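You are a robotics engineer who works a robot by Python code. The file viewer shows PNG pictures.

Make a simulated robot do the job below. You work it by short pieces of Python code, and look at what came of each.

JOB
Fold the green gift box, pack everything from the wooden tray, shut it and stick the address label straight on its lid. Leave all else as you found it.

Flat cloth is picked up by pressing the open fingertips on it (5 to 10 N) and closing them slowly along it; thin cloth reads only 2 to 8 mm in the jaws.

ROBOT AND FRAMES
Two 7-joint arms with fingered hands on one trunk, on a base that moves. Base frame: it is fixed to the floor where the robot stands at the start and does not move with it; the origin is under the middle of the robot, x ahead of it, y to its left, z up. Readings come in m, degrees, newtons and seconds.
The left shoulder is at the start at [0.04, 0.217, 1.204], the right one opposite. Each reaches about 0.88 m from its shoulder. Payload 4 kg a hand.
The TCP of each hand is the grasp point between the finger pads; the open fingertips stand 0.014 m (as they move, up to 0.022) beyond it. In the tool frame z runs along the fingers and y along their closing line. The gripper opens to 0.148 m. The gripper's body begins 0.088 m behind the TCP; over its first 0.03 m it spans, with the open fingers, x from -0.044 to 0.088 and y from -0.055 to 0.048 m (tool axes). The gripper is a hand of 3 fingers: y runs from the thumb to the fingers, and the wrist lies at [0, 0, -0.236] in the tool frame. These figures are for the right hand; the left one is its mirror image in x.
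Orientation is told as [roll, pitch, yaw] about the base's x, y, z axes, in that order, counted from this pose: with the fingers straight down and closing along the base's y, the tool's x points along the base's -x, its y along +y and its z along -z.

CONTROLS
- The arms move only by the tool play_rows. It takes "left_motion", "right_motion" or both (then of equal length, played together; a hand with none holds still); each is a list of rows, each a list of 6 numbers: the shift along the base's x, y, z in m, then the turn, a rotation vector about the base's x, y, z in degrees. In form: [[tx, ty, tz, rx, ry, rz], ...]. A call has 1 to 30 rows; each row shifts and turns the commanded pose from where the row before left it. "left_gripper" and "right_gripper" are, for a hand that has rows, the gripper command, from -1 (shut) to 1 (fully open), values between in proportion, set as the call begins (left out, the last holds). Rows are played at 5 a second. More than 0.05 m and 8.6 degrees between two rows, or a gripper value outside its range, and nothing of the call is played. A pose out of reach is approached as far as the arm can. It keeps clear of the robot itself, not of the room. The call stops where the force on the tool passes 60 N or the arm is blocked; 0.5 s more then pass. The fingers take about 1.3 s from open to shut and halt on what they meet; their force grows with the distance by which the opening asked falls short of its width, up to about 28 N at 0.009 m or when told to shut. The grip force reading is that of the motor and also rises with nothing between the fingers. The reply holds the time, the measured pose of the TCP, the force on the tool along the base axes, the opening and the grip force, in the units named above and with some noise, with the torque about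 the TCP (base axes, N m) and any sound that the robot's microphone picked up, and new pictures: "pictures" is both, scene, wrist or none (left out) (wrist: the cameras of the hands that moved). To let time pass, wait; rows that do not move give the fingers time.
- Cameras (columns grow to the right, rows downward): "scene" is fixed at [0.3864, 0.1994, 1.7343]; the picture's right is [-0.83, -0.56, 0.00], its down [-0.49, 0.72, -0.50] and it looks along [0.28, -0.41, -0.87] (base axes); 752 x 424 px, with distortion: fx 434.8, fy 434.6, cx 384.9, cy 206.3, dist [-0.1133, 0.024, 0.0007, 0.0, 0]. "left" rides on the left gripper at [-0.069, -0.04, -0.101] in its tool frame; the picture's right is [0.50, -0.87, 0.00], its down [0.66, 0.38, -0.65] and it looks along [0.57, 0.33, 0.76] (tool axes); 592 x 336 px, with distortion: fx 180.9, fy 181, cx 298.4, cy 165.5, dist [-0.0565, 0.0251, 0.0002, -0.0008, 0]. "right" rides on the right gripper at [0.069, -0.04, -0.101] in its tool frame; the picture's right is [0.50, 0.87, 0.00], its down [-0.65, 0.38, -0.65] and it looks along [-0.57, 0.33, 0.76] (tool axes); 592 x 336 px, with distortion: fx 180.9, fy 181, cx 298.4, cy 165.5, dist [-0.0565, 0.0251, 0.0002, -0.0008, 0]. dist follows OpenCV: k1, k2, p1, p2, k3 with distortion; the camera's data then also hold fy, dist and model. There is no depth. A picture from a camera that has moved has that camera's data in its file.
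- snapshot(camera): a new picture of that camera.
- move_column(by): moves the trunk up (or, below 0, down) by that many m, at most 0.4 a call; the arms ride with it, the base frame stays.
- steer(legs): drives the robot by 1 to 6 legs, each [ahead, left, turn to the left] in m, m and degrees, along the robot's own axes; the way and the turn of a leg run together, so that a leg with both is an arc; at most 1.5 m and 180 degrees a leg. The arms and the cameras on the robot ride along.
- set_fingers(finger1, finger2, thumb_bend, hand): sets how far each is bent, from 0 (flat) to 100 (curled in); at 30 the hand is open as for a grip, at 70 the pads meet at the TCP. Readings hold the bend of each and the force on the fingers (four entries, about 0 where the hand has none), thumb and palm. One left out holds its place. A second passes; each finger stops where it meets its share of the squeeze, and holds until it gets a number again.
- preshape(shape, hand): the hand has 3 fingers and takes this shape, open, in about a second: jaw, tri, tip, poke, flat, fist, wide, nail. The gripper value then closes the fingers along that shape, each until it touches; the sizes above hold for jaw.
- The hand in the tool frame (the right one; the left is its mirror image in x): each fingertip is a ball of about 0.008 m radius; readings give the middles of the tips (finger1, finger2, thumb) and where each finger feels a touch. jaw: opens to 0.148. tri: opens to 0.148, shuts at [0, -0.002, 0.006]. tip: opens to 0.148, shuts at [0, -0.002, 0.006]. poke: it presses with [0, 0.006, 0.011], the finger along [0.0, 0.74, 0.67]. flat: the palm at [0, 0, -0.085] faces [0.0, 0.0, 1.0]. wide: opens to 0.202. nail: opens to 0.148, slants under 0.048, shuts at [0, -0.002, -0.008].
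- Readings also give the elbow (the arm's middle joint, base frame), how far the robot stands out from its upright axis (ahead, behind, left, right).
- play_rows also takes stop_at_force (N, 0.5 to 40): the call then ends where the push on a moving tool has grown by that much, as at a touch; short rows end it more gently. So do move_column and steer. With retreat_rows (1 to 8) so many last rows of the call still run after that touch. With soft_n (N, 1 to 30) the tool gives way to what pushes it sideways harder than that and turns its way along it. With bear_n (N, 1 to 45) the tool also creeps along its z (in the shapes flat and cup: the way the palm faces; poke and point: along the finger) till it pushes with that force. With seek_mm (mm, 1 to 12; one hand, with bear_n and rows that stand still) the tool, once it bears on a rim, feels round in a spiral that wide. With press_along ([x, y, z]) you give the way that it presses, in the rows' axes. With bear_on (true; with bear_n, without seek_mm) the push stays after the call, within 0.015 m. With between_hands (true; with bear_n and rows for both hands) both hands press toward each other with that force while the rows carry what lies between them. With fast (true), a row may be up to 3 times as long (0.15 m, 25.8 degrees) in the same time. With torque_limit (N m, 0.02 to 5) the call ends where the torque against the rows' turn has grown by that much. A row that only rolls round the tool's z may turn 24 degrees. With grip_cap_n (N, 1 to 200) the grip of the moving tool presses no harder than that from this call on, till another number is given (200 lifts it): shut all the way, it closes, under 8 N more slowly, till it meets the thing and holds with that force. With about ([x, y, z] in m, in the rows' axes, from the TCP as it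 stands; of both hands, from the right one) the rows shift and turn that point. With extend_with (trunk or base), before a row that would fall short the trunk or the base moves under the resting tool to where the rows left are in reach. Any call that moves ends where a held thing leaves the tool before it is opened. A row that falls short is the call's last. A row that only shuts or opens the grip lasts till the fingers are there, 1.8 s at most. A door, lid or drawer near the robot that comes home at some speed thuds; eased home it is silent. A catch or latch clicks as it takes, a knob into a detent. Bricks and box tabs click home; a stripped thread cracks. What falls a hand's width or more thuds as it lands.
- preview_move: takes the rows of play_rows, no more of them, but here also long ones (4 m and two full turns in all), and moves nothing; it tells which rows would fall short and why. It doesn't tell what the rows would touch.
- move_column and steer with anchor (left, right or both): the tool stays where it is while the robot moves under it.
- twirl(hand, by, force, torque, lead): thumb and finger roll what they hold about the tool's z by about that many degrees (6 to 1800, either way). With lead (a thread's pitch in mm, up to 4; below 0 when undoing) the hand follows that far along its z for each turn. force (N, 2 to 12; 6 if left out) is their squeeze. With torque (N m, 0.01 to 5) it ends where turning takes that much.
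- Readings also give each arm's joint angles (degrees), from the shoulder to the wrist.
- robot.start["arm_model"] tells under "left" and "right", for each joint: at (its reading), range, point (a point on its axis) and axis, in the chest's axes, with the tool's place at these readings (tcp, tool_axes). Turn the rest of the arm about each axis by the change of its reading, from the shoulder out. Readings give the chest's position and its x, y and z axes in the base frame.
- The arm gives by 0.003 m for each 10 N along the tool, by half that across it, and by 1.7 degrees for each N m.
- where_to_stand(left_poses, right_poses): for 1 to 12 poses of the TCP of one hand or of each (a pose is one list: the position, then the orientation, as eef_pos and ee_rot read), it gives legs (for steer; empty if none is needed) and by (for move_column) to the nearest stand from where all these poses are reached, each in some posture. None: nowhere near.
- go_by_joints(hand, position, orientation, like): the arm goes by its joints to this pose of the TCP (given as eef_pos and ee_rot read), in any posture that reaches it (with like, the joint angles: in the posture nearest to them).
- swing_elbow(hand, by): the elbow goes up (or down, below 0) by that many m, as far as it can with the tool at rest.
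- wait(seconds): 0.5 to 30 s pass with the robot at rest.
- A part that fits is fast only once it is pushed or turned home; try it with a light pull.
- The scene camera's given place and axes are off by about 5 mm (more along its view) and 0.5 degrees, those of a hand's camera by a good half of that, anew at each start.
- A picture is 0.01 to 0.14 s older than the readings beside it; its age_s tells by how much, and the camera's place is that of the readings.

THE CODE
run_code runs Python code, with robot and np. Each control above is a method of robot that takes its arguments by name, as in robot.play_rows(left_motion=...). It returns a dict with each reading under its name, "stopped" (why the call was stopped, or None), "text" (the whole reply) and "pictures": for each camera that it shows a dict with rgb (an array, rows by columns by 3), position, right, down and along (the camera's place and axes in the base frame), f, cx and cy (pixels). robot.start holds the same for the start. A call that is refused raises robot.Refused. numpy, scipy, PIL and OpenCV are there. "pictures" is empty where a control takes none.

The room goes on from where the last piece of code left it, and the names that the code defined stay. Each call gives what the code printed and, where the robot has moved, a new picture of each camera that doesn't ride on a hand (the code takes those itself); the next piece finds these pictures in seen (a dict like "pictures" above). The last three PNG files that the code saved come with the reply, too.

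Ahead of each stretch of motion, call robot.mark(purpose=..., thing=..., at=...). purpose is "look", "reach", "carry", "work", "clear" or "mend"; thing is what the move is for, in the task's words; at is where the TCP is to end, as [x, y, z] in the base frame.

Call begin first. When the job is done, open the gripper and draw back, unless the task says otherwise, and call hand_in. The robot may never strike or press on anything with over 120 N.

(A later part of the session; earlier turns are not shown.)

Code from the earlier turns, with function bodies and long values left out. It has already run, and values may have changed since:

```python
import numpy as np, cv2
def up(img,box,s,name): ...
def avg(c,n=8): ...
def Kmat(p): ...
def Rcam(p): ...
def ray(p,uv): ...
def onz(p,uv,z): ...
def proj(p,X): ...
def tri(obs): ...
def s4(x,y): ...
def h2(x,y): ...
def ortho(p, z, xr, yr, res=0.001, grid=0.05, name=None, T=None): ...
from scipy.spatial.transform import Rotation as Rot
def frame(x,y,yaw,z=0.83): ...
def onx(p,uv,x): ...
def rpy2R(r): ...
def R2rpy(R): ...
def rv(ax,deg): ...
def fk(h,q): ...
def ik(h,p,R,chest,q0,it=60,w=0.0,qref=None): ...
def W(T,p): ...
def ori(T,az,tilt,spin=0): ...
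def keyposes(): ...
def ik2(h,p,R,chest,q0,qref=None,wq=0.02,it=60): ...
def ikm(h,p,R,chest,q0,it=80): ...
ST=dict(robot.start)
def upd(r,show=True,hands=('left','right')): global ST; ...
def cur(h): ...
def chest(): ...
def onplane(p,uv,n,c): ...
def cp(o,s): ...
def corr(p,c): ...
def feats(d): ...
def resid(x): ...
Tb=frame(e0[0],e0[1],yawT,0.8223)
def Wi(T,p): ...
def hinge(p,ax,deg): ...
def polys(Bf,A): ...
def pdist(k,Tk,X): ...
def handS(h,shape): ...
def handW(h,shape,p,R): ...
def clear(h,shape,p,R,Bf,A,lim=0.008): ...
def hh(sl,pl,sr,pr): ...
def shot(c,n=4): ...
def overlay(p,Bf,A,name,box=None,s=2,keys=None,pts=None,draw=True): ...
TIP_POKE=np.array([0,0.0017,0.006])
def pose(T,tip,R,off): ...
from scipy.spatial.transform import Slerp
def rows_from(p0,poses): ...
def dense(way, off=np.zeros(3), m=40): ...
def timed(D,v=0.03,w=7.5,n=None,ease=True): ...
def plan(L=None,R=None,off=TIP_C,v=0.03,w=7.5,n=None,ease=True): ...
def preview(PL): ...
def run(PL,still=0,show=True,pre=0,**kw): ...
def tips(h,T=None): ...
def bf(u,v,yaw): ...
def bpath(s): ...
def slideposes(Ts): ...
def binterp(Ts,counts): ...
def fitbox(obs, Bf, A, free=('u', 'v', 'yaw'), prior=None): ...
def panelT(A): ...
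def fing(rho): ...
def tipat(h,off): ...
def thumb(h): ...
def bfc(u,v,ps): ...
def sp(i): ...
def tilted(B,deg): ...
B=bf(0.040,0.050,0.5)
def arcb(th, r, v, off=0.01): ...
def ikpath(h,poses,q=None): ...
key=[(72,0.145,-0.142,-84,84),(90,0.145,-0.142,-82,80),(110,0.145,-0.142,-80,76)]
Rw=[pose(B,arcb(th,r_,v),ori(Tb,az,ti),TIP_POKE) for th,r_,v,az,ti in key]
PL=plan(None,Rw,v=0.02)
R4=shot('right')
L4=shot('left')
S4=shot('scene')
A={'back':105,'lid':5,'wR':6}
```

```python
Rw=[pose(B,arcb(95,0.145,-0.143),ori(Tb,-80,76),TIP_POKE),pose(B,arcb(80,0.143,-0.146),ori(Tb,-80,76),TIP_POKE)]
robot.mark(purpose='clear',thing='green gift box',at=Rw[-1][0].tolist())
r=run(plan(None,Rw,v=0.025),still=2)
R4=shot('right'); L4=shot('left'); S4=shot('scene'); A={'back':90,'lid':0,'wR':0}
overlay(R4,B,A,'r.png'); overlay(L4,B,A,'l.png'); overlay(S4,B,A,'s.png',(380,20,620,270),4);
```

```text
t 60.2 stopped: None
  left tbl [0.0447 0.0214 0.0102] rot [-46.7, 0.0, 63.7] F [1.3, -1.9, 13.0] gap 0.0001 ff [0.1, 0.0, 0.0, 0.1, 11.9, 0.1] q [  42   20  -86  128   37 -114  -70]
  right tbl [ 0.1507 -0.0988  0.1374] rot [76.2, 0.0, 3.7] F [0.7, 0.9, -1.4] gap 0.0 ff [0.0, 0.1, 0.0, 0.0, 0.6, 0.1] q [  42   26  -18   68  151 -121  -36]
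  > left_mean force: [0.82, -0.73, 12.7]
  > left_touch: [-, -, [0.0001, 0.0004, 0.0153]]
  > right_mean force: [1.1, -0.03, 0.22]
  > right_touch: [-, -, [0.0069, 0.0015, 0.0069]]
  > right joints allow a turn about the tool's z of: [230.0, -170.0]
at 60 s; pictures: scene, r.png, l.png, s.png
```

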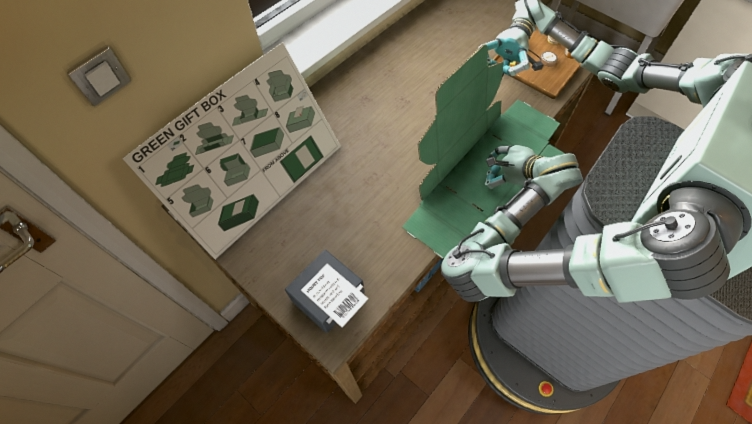

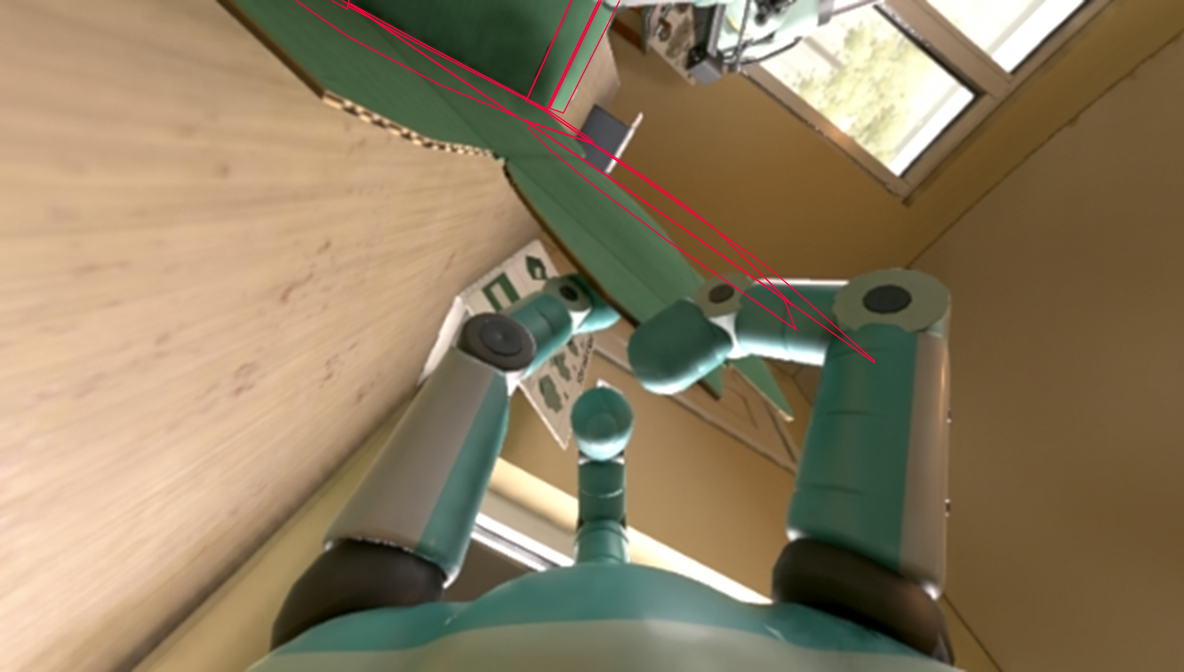

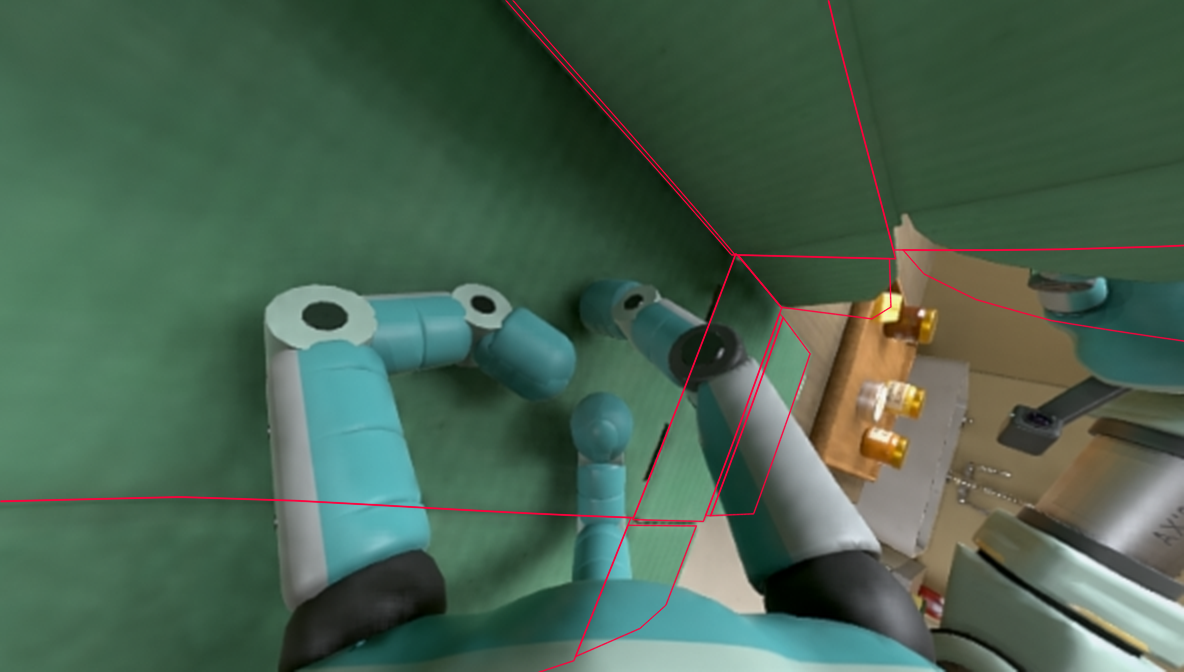

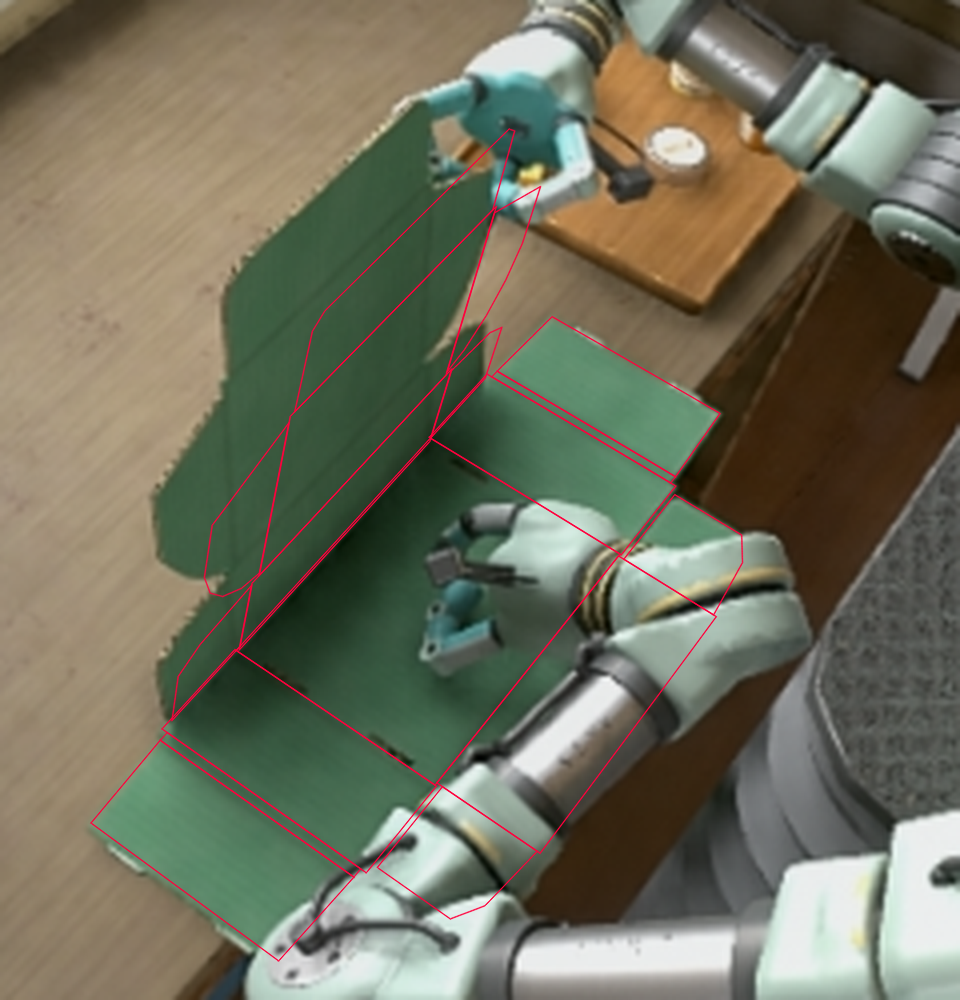

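```python
Rw=[pose(B,arcb(64,0.146,-0.146),ori(Tb,-88,78),TIP_POKE),pose(B,arcb(50,0.148,-0.147),ori(Tb,-95,78),TIP_POKE)]
RLh=ori(Tb,100,20)
holdF=pose(B,[0.01,0.212,0.008],RLh,TIP_POKE)
for th in [90,120,145,155]: print(th,clear('left','poke',*holdF,B,{'back':th},0.025))
Rm=Slerp([0,1],Rot.from_matrix([cur('left')[1],RLh]))
Lw=[(cur('left')[0]+[0,0,0.02],cur('left')[1]),pose(B,[0.0,0.09,0.045],Rm(0.45).as_matrix(),TIP_POKE),pose(B,[0.01,0.2,0.03],Rm(0.95).as_matrix(),TIP_POKE),pose(B,[0.01,0.212,0.014],RLh,TIP_POKE)]
robot.mark(purpose='clear',thing='green gift box',at=Rw[-1][0].tolist())
r=run(plan(None,Rw,v=0.025),still=2)
R4=shot('right'); L4=shot('left'); S4=shot('scene'); A={'back':55,'lid':0,'wR':0}
overlay(R4,B,A,'r.png'); overlay(L4,B,A,'l.png'); overlay(S4,B,A,'s.png',(350,20,620,270),4)
PL=plan(Lw,None); preview(PL)
for i,x in enumerate(PL['left']): print(i,clear('left','poke',*x,B,A,0.006))
```

```text
90 [(0, 'iL', 'thtip'), (3, 'iL', 'th3'), (3, 'table', 'thtip'), (13, 'sL', 'thtip'), (14, 'iL', 'th2'), (19, 'sL', 'th3'), (20, 'oL', 'thtip')]
120 [(0, 'iL', 'thtip'), (3, 'iL', 'th3'), (3, 'table', 'thtip'), (13, 'sL', 'thtip'), (14, 'iL', 'th2'), (19, 'sL', 'th3'), (20, 'oL', 'thtip'), (23, 'beL', 'f22'), (24, 'beL', 'f23')]
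145 [(0, 'iL', 'thtip'), (3, 'iL', 'th3'), (3, 'table', 'thtip'), (13, 'sL', 'thtip'), (14, 'iL', 'th2'), (19, 'sL', 'th3'), (19, 'wL', 'f12'), (20, 'oL', 'thtip'), (23, 'wL', 'f11')]
155 [(0, 'iL', 'thtip'), (3, 'iL', 'th3'), (3, 'table', 'thtip'), (13, 'sL', 'thtip'), (14, 'iL', 'th2'), (19, 'sL', 'th3'), (20, 'oL', 'thtip'), (21, 'wL', 'f12')]
t 61.8 stopped: None
  left tbl [0.0443 0.0215 0.0106] rot [-46.7, 0.0, 63.7] F [1.0, -1.0, 13.3] gap 0.0001 ff [0.0, 0.1, 0.0, 0.1, 12.5, 0.0] q [  42   20  -86  128   37 -114  -70]
  right tbl [ 0.2172 -0.1021  0.105 ] rot [77.9, -0.1, -11.0] F [-0.6, 0.1, -0.2] gap 0.0 ff [0.0, 0.0, 0.0, 0.1, 0.2, 0.0] q [  41   21  -10   58  136 -109  -46]
  > left_mean force: [1.47, -1.35, 11.86]
  > left_touch: [-, -, [0.0004, 0.0013, 0.0148]]
  > right_mean force: [0.56, 0.29, -0.03]
  > right joints allow a turn about the tool's z of: [240.0, -150.0]
every row is in reach
left fingertips at the last pose, as now bent (base frame): [[0.534, -0.239, 0.871], [0.566, -0.236, 0.87], [0.55, -0.242, 0.831]]
0 []
1 []
2 []
3 []
4 []
5 []
6 []
7 []
8 []
9 []
10 []
11 []
12 []
13 []
14 []
15 []
16 []
17 []
18 []
19 []
at 62 s; pictures: scene, r.png, l.png, s.png
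```

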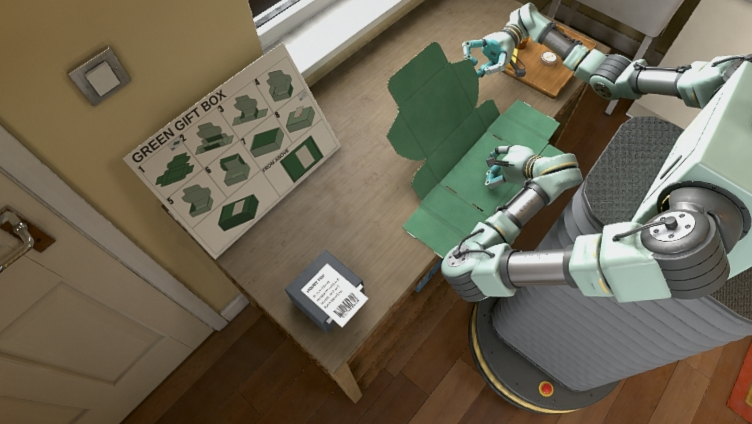

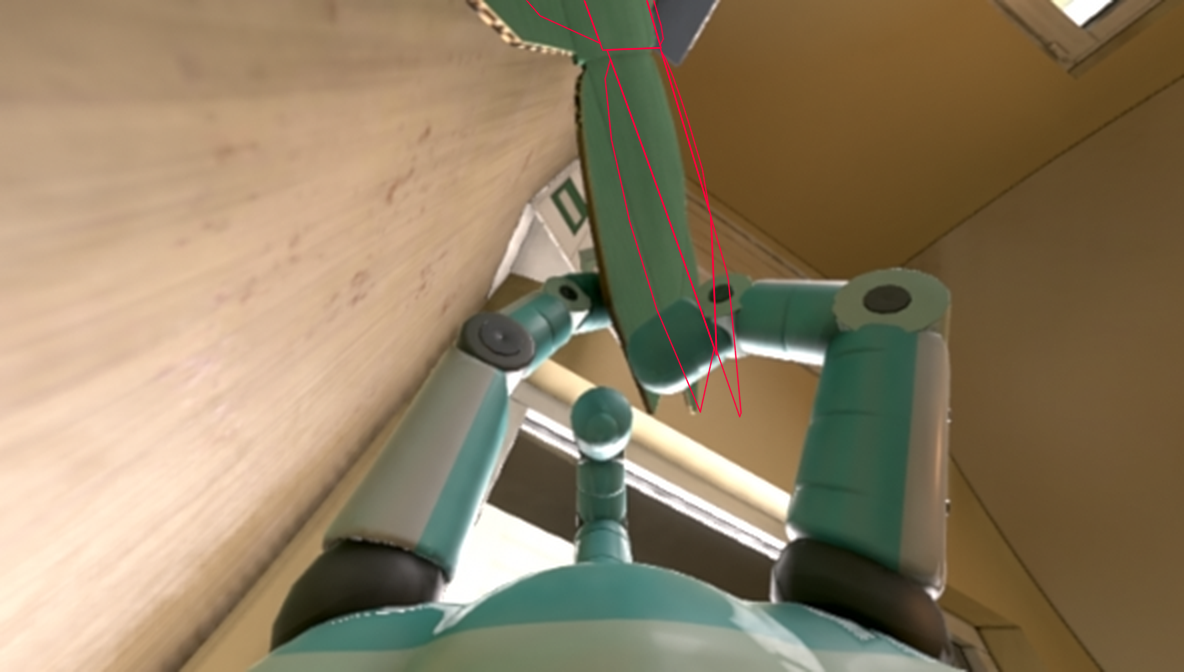

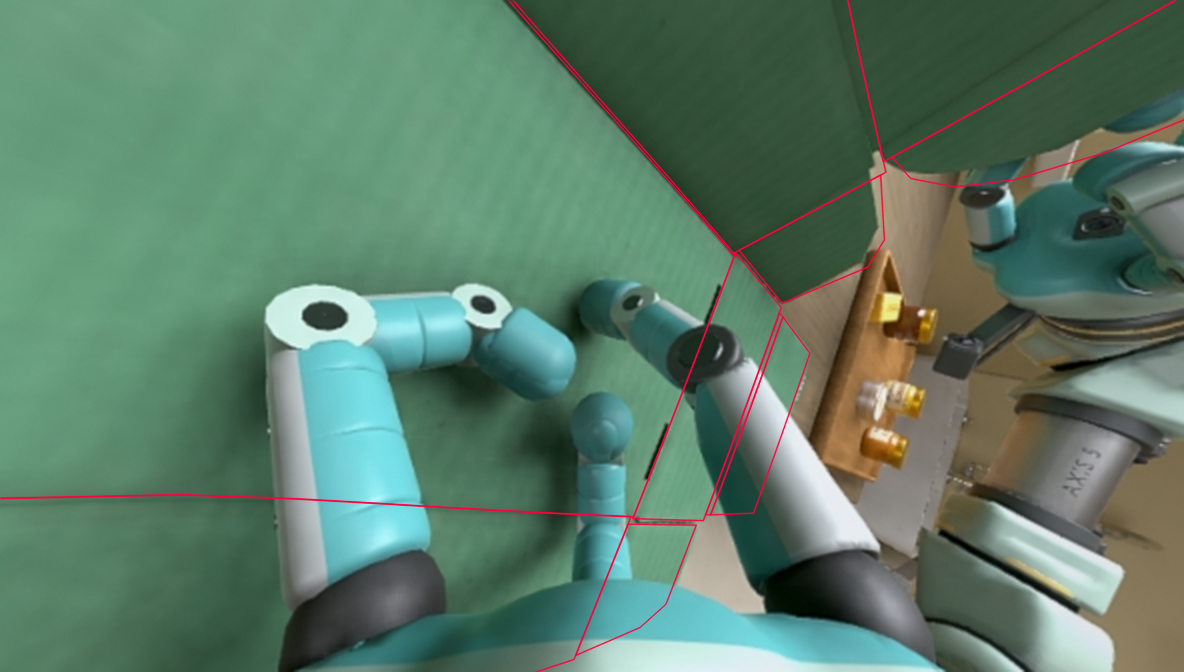

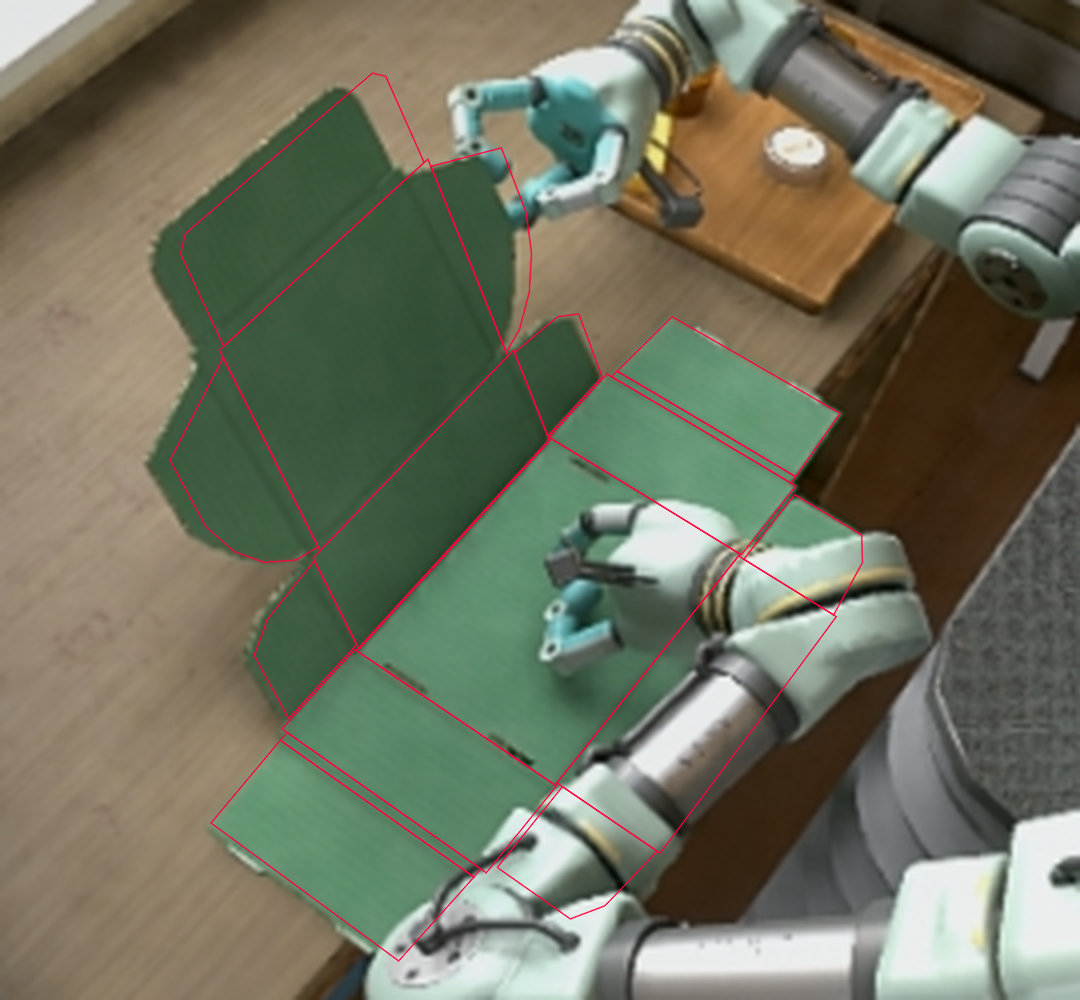

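```python
robot.mark(purpose='reach',thing='green gift box',at=holdF[0].tolist())
PL=plan(Lw,None,v=0.035,w=8)
r=run(PL,show=False)
r=upd(robot.play_rows(left_motion=[[0,0,-0.005,0,0,0]]+[[0]*6]*4,bear_n=20,press_along=[0,0,-1]))
print(tips('left',B),tips('right',B))
key=[(65,0.146,-0.145,-88,80),(85,0.145,-0.144,-84,78),(105,0.145,-0.143,-82,72),(125,0.145,-0.142,-82,60),(142,0.145,-0.141,-84,48),(154,0.145,-0.140,-86,40)]
Rw=[pose(B,arcb(th,r_,v),ori(Tb,az,ti),TIP_POKE) for th,r_,v,az,ti in key]
for k,x,q in zip(key,Rw,ikpath('right',Rw)): print(k,clear('right','poke',*x,B,{'back':k[0]-5,'lid':5,'wR':6},0.008),q)
PL=plan(None,Rw,v=0.025); preview(PL)
L4=shot('left'); overlay(L4,B,{'back':50},'l.png');
```

```text
t 67.8 stopped: None
  left tbl [0.0462 0.2688 0.0047] rot [21.2, 0.5, -176.2] F [-3.7, 5.9, 19.3] gap 0.0001 ff [0.0, 0.1, 0.1, 0.0, 20.1, 0.0] q [  27   46  -31  114  104 -111   -2]
  right tbl [ 0.2163 -0.1008  0.1037] rot [77.8, -0.1, -11.0] F [0.3, 0.3, -0.1] gap 0.0 ff [0.0, 0.0, 0.0, 0.0, 0.3, 0.0] q [  42   21  -10   58  136 -109  -46]
  > left_mean force: [-1.93, 5.78, 15.29]
  > left_touch: [-, -, [-0.0004, 0.0064, 0.008]]
  > right_mean force: [-0.1, -0.03, -0.26]
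  > right_touch: [-, -, [0.0061, 0.004, 0.0051]]
  > left joints allow a turn about the tool's z of: [190.0, -180.0]
[[-0.008   0.2188  0.0388]
 [ 0.0228  0.2246  0.038 ]
 [ 0.0091  0.2108  0.0059]] [[ 0.1562 -0.1811  0.1194]
 [ 0.1889 -0.1828  0.1192]
 [ 0.1758 -0.1465  0.1026]]
(65, 0.146, -0.145, -88, 80) [(-1, 'wR', 'thtip'), (1, 'wR', 'th3')] (array([  42,   20,   -7,   59,  143, -121,  -39]), np.float64(0.0), 0)
(85, 0.145, -0.144, -84, 78) [(-1, 'wR', 'thtip'), (0, 'wR', 'th3'), (6, 'wR', 'f13'), (6, 'wR', 'f1tip'), (6, 'wR', 'th2')] (array([  36,   22,   -6,   74,  147, -124,  -29]), np.float64(0.0), 0)
(105, 0.145, -0.143, -82, 72) [(-1, 'wR', 'th3'), (-1, 'wR', 'thtip'), (1, 'wR', 'f13'), (3, 'wR', 'th2'), (5, 'wR', 'f1tip')] (array([  30,   25,   -5,   89,  147, -126,  -20]), np.float64(0.0), 0)
(125, 0.145, -0.142, -82, 60) [(-7, 'wR', 'f13'), (-2, 'wR', 'f12'), (-1, 'wR', 'th3'), (-1, 'wR', 'thtip'), (2, 'wR', 'th2')] (array([  25,   26,   -4,  105,  142, -130,   -8]), np.float64(0.0), 0)
(142, 0.145, -0.141, -84, 48) [(-1, 'wR', 'th3'), (-1, 'wR', 'thtip'), (4, 'wR', 'th2'), (6, 'wR', 'f13')] (array([  21,   27,   -5,  117,  137, -136,    3]), np.float64(0.0), 0)
(154, 0.145, -0.14, -86, 40) [(-1, 'wR', 'thtip'), (0, 'wR', 'th3'), (6, 'wR', 'th2')] (array([  19,   26,   -8,  124,  132, -141,   11]), np.float64(0.0), 0)
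every row is in reach
right fingertips at the last pose, as now bent (base frame): [[0.437, -0.608, 0.93], [0.47, -0.609, 0.93], [0.454, -0.591, 0.895]]
at 68 s; pictures: scene, l.png
```

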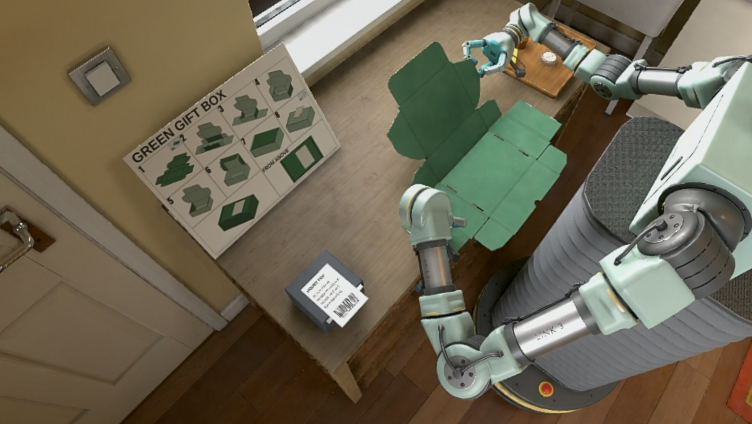

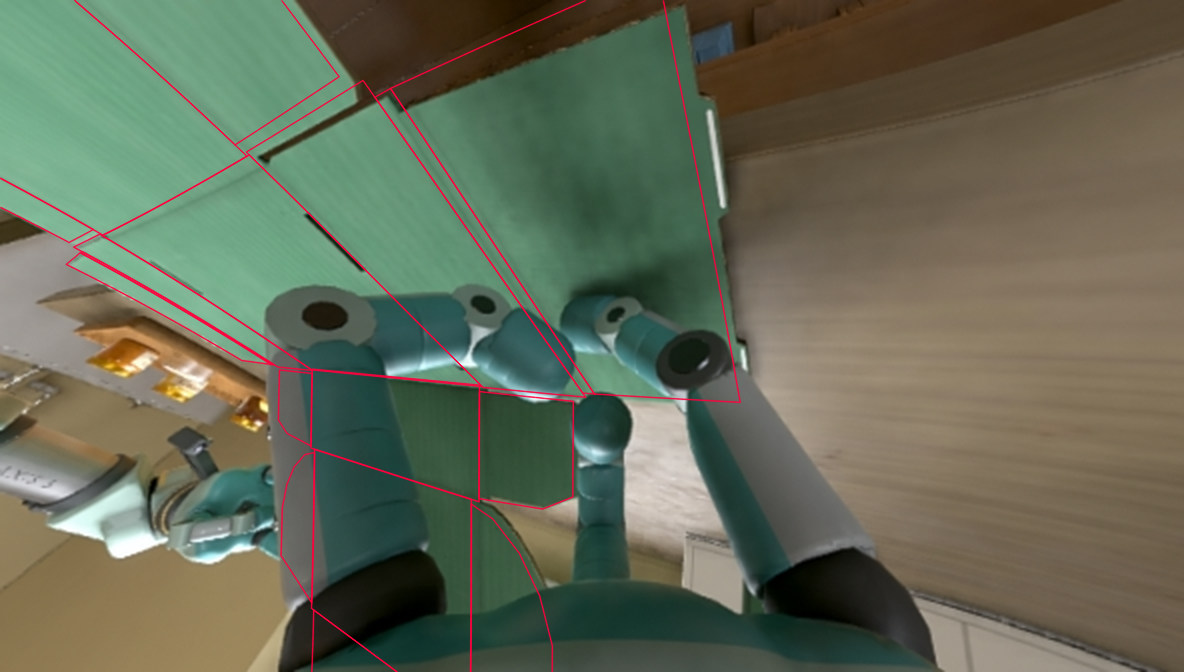

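```python
key=[(65,0.146,-0.146,-88,80),(85,0.145,-0.145,-84,78),(105,0.145,-0.146,-82,72),(128,0.145,-0.148,-82,56)]
Rw=[pose(B,arcb(th,r_,v),ori(Tb,az,ti),TIP_POKE) for th,r_,v,az,ti in key]
robot.mark(purpose='work',thing='green gift box',at=pose(B,arcb(154,0.145,-0.143),ori(Tb,-86,40),TIP_POKE)[0].tolist())
r=run(plan(None,Rw,v=0.025))
R4=shot('right'); L4=shot('left'); S4=shot('scene'); A={'back':123,'lid':5,'wR':6}
overlay(R4,B,A,'r.png'); overlay(L4,B,A,'l.png'); overlay(S4,B,A,'s.png',(380,20,620,270),4);
```

```text
t 70.3 stopped: None
  left tbl [0.046  0.2642 0.0099] rot [21.7, 0.5, -176.2] F [-2.0, -0.1, 30.2] gap 0.0001 ff [0.0, 0.0, 0.1, 0.0, 30.2, 0.0] q [  28   46  -31  114  105 -110   -2]
  right tbl [ 0.0346 -0.1094  0.1225] rot [56.2, 0.0, 1.8] F [1.5, -1.8, 0.9] gap 0.0 ff [1.5, 0.0, 0.0, 0.1, 0.8, 0.0] q [  28   40  -18  109  137 -110  -20]
  > left_touch: [-, -, [-0.0007, 0.0006, 0.0122]]
  > right_touch: [[0.0348, 0.0213, -0.0164], -, [0.0053, -0.0053, 0.0107]]
  > right joints allow a turn about the tool's z of: [250.0, -190.0]
at 70 s; pictures: scene, r.png, l.png, s.png
```

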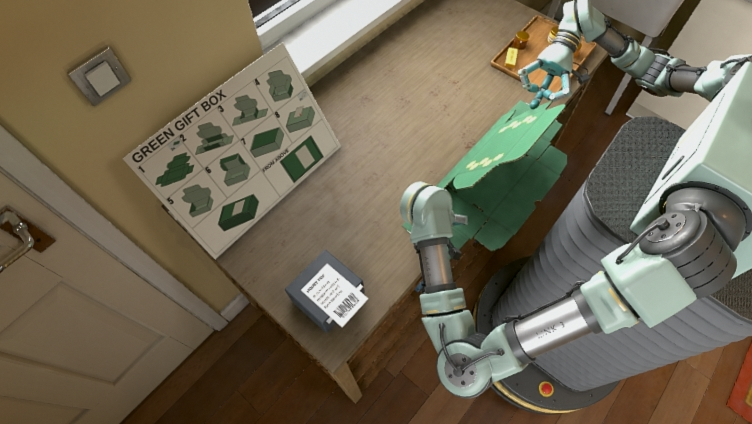

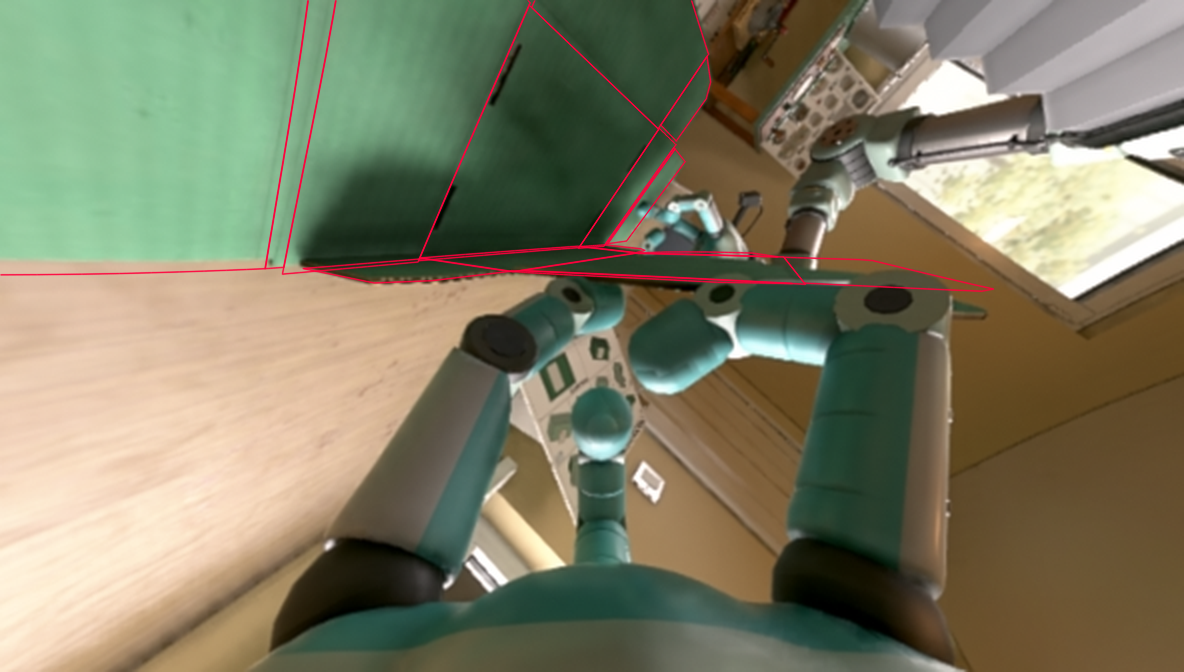

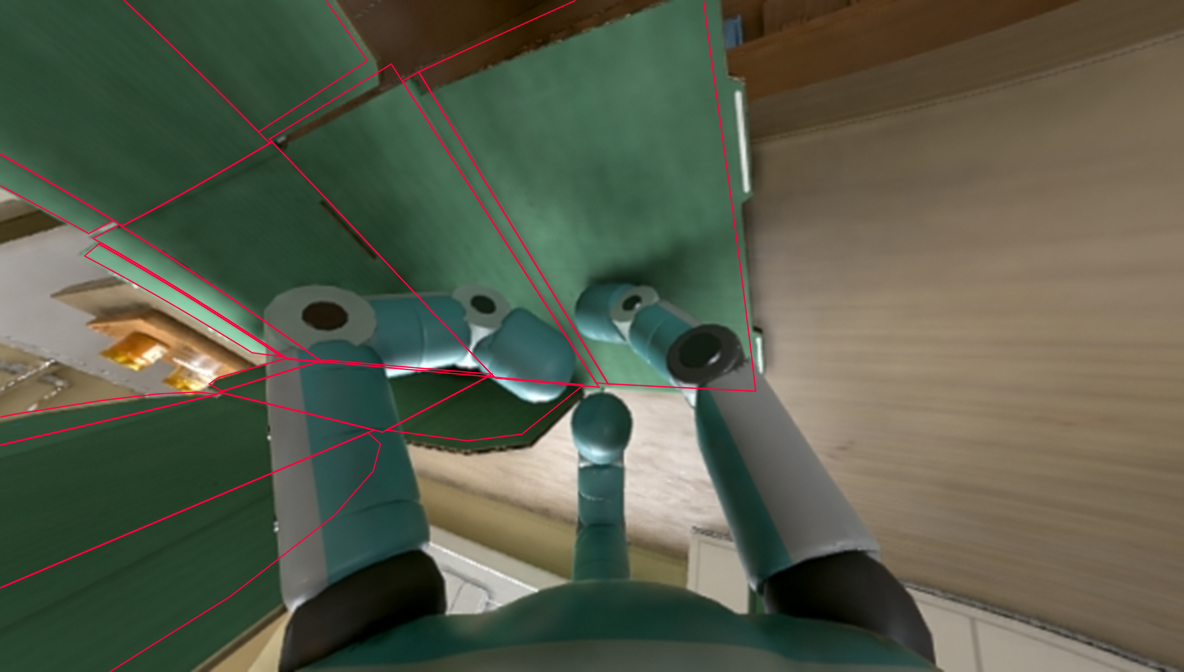

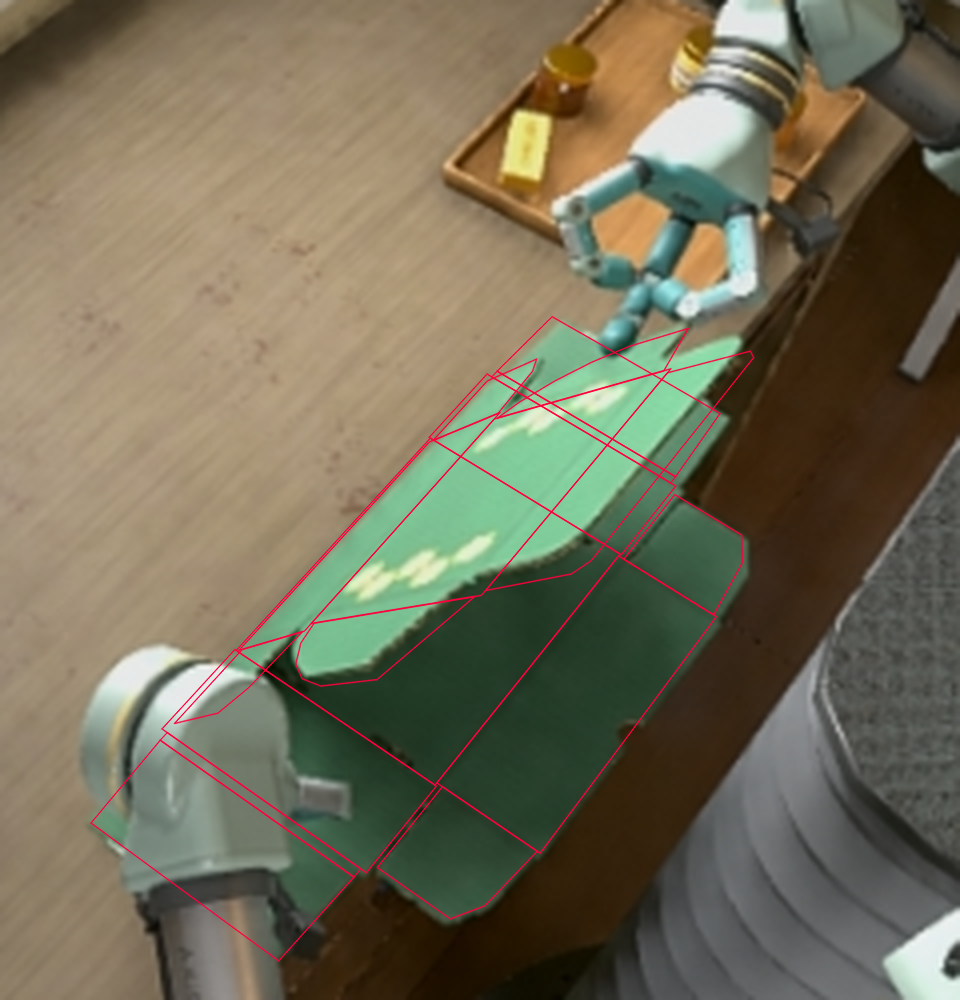

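```python
c=cp((380,20),4)
Bq,A=fitbox([(L4,h2(532,447),'beL',(.129,.178)),(L4,h2(468,452),'beL',(.14,.158)),(L4,h2(277,145),'base',(-.076,.108)),(L4,h2(346,228),'base',(-.039,.1055)),(R4,h2(447,207),'base',(.039,-.1055)),(R4,h2(507,74),'base',(-.039,-.1055)),
(S4,c(738,338),'tuck',(.354,-.092)),(S4,c(482,577),'lid',(.291,.102)),(S4,c(378,662),'wL',(.262,.165)),(S4,c(683,327),'wR',(.262,-.165)),(S4,c(633,730),'front',(-.143,0)),(R4,h2(986,313),'tuck',(.354,-.092)),(R4,h2(372,284),'beR',(.129,-.178)),(S4,c(300,632),'back',(.147,.105))],B,A,('u','v','yaw','back','lid','wR','tuck'))
overlay(R4,Bq,A,'r.png'); overlay(S4,Bq,A,'s.png',(380,20,620,270),4);
```

```text
{'u': (0.0386, 0.0004), 'v': (0.0499, 0.0005), 'yaw': (-0.6, 0.2), 'back': (119.2, 0.6), 'lid': (8.1, 1.0), 'wR': (6.2, 1.9), 'tuck': (-4.5, 2.0)} res [ 2.5 -3.3  0.2  1.1  0.3 -3.2  0.6 -0.4 -0.2 -1.3 -1.  -2.   1.3 -1.7
 -0.9  4.7 -2.5  4.3  0.1 -2.  -1.9  1.5 -0.7 -0.6 -0.6  1.3 -1.7 -4.6]
at 70 s; pictures: r.png, s.png
```

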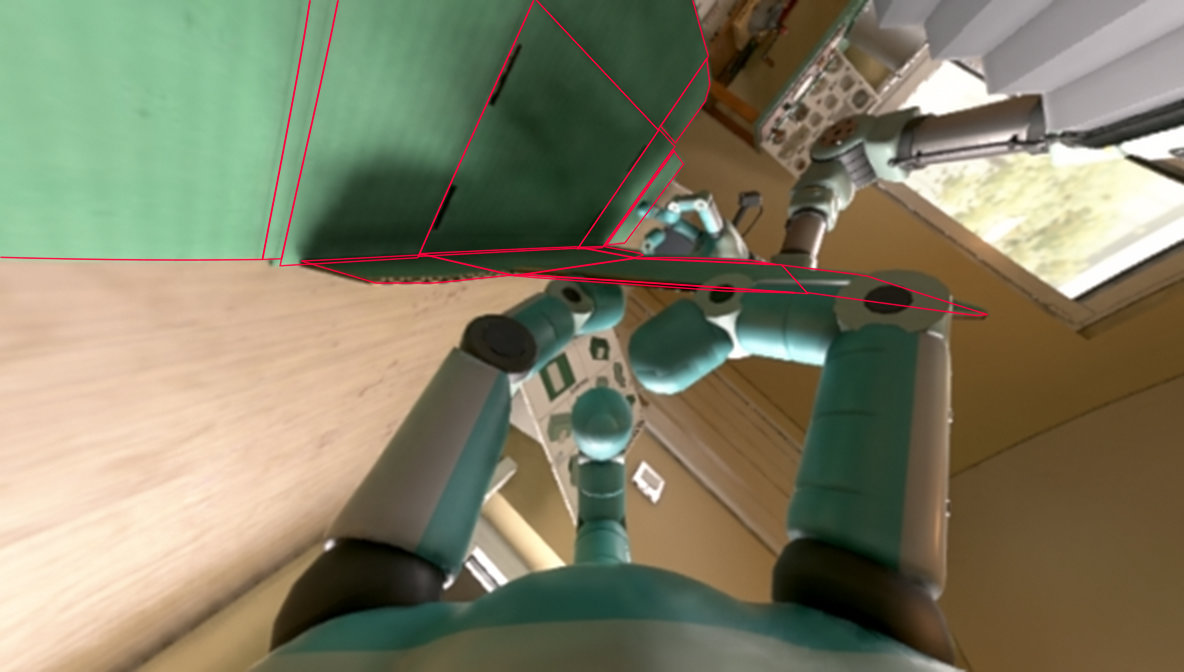

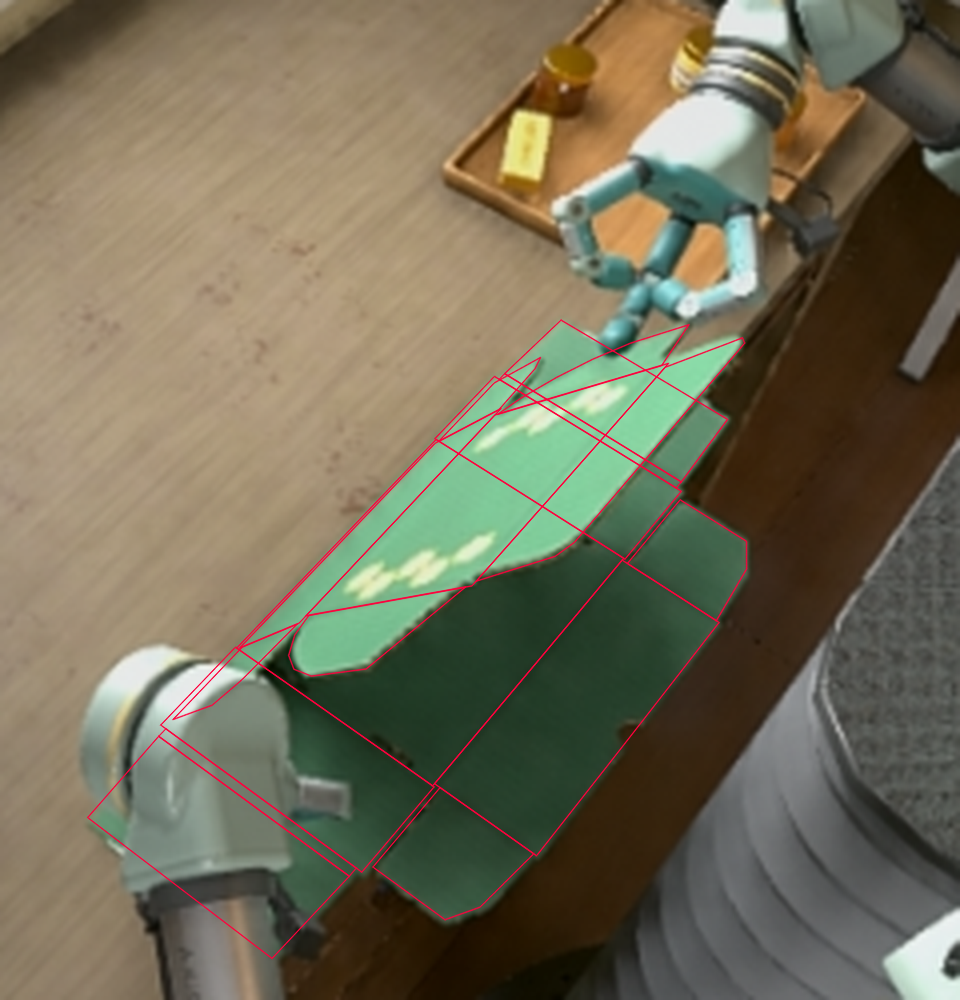

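```python
B=Bq
Rw=[pose(B,arcb(140,0.143,-0.144),ori(Tb,-84,48),TIP_POKE)]
r=run(plan(None,Rw,v=0.015),still=2)
R4=shot('right'); L4=shot('left'); S4=shot('scene'); A={'back':133,'lid':7,'wR':6,'tuck':-4}
overlay(R4,B,A,'r.png'); overlay(L4,B,A,'l.png'); overlay(S4,B,A,'s.png',(380,20,620,270),4);
```

```text
t 71.7 stopped: None
  left tbl [0.046  0.2641 0.0099] rot [21.8, 0.5, -176.2] F [-3.2, -1.0, 29.5] gap 0.0001 ff [0.1, 0.0, 0.0, 0.0, 30.1, 0.0] q [  28   46  -31  114  105 -110   -2]
  right tbl [ 0.0084 -0.0969  0.1015] rot [48.2, -0.1, -0.6] F [0.4, -1.3, 0.7] gap 0.0 ff [0.0, 0.0, 0.0, 0.0, 1.7, 0.0] q [  25   40  -20  118  127 -109  -11]
  > left_mean force: [-2.19, -1.16, 29.87]
  > left_touch: [-, -, [-0.0006, 0.0008, 0.0118]]
  > right_mean force: [0.67, -0.93, 0.91]
  > right_touch: [-, -, [0.0054, -0.0058, 0.0109]]
  > right joints allow a turn about the tool's z of: [210.0, -190.0]
at 72 s; pictures: scene, r.png, l.png, s.png
```

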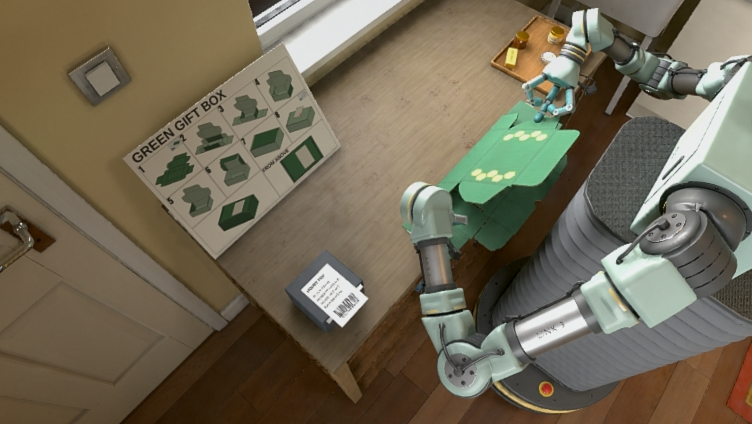

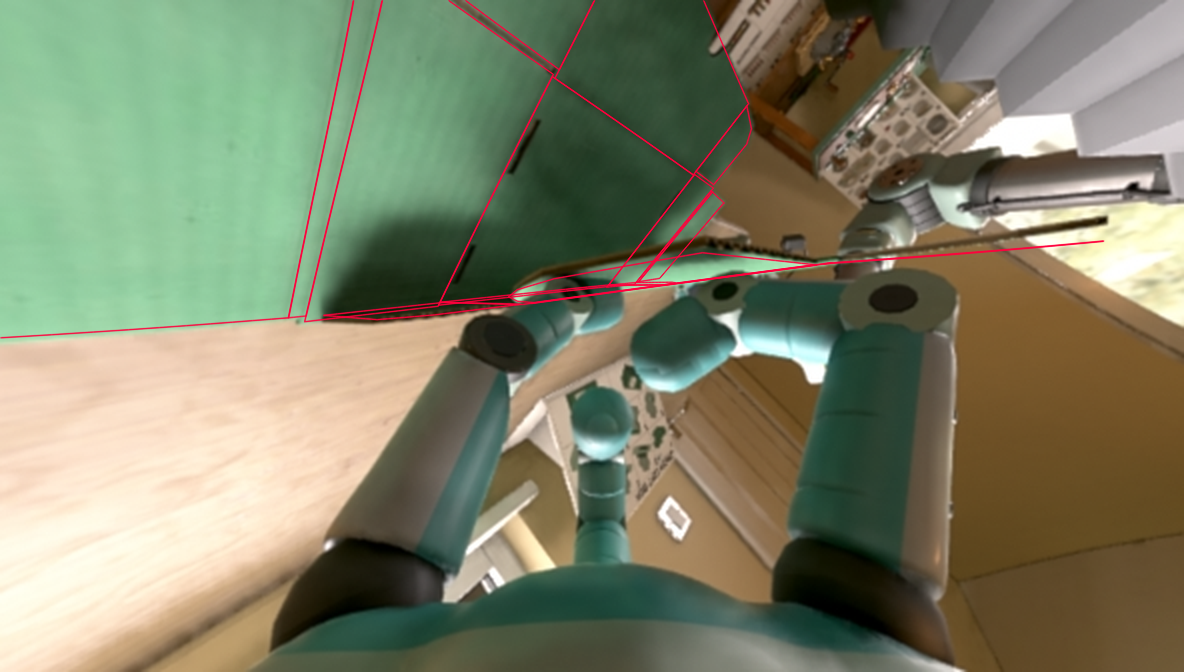

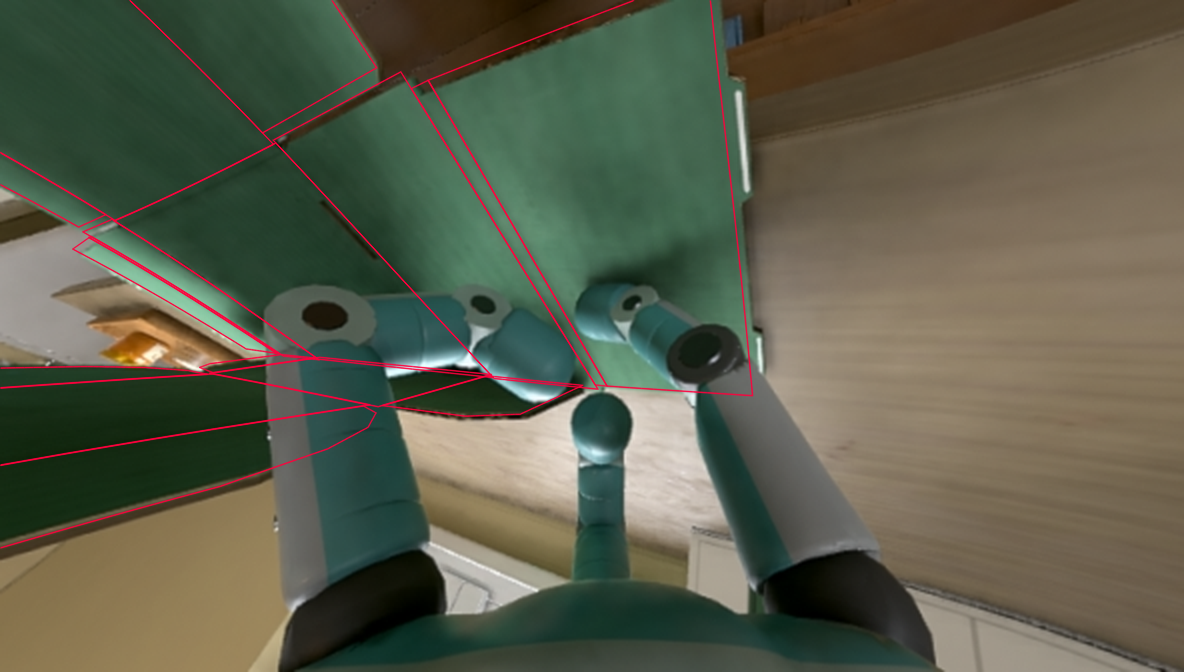

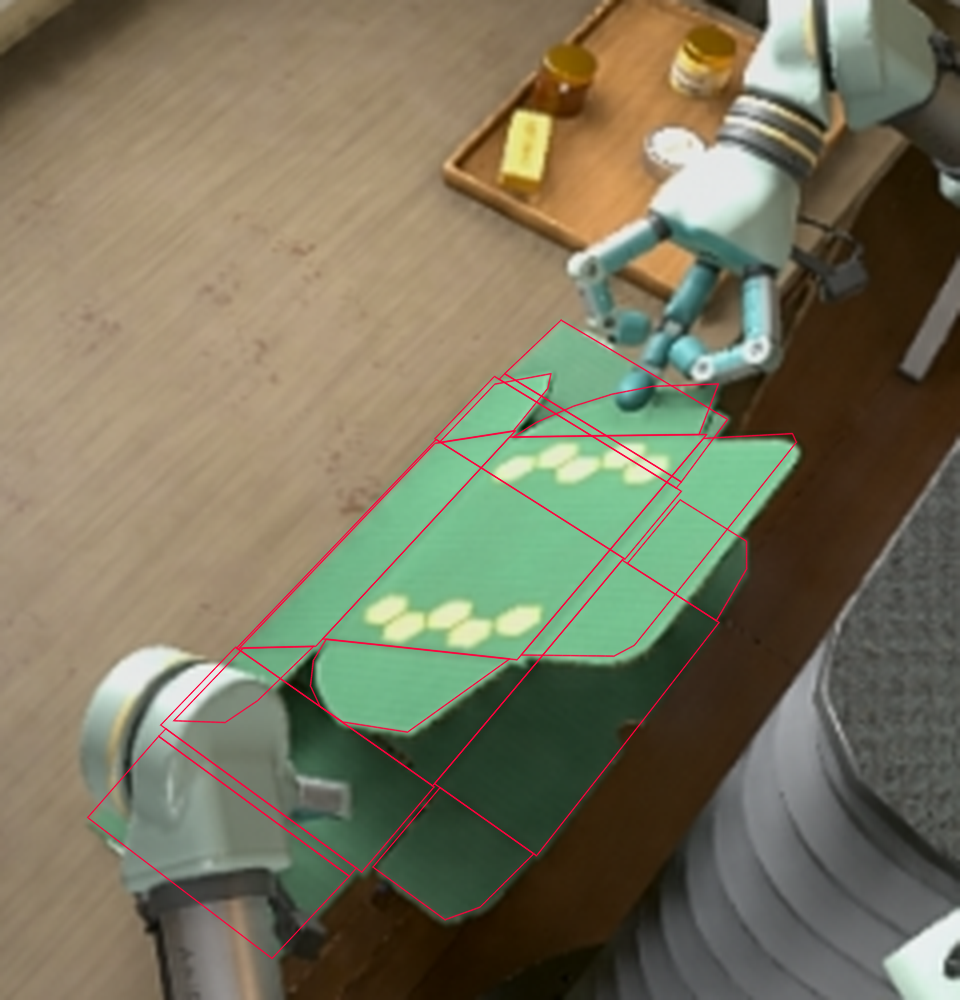

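```python
Rw=[pose(B,arcb(157,0.142,-0.141),ori(Tb,-86,40),TIP_POKE)]
r=run(plan(None,Rw,v=0.018),still=3)
R5=shot('right'); overlay(R5,B,{'back':150,'lid':7,'wR':8},'r.png')
key=[(140,0.143,-0.144,-84,50),(125,0.144,-0.147,-82,60),(112,0.144,-0.147,-82,70)]
Rw=[pose(B,arcb(th,r_,v),ori(Tb,az,ti),TIP_POKE) for th,r_,v,az,ti in key]
robot.mark(purpose='clear',thing='green gift box',at=Rw[-1][0].tolist())
r=run(plan(None,Rw,v=0.028),still=2)
R4=shot('right'); S4=shot('scene'); A={'back':109,'lid':4,'wR':3}
overlay(R4,B,A,'l.png'); overlay(S4,B,A,'s.png',(380,20,620,270),4);
```

```text
t 73.3 stopped: None
  left tbl [0.0461 0.2642 0.0099] rot [21.8, 0.5, -176.2] F [-2.0, -1.6, 29.9] gap 0.0001 ff [0.0, 0.0, 0.1, 0.0, 30.1, 0.0] q [  28   46  -31  114  105 -110   -2]
  right tbl [-0.0158 -0.0952  0.0673] rot [39.8, 0.1, -2.3] F [1.6, 0.1, 3.3] gap 0.0 ff [0.0, 0.1, 0.1, 0.0, 3.4, 0.0] q [  23   41  -24  125  118 -109   -4]
  > left_mean force: [-1.71, -1.37, 30.19]
  > left_touch: [-, -, [-0.0012, 0.0013, 0.0116]]
  > right_mean force: [2.1, -0.64, 3.21]
  > right_touch: [-, -, [0.0051, 0.0018, 0.0157]]
  > right joints allow a turn about the tool's z of: [190.0, -200.0]
t 75.9 stopped: None
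  left tbl [0.0461 0.2641 0.0099] rot [21.8, 0.5, -176.2] F [-2.1, -0.7, 29.8] gap 0.0001 ff [0.0, 0.1, 0.1, 0.0, 29.7, 0.0] q [  28   46  -31  114  105 -110   -2]
  right tbl [ 0.0668 -0.1026  0.1363] rot [70.2, -0.2, 1.8] F [0.2, -0.7, 0.7] gap 0.0 ff [1.4, 0.0, 0.1, 0.0, 0.6, 0.0] q [  28   34  -14   96  145 -110  -29]
  > left_mean force: [-1.96, -1.21, 29.98]
  > left_touch: [-, -, [-0.0007, 0.0012, 0.0122]]
  > right_mean force: [-0.06, -0.62, 0.45]
  > right_touch: [[0.0308, 0.0226, -0.0173], -, [0.0064, -0.0177, -0.0048]]
  > right joints allow a turn about the tool's z of: [240.0, -180.0]
at 76 s; pictures: scene, r.png, l.png, s.png
```

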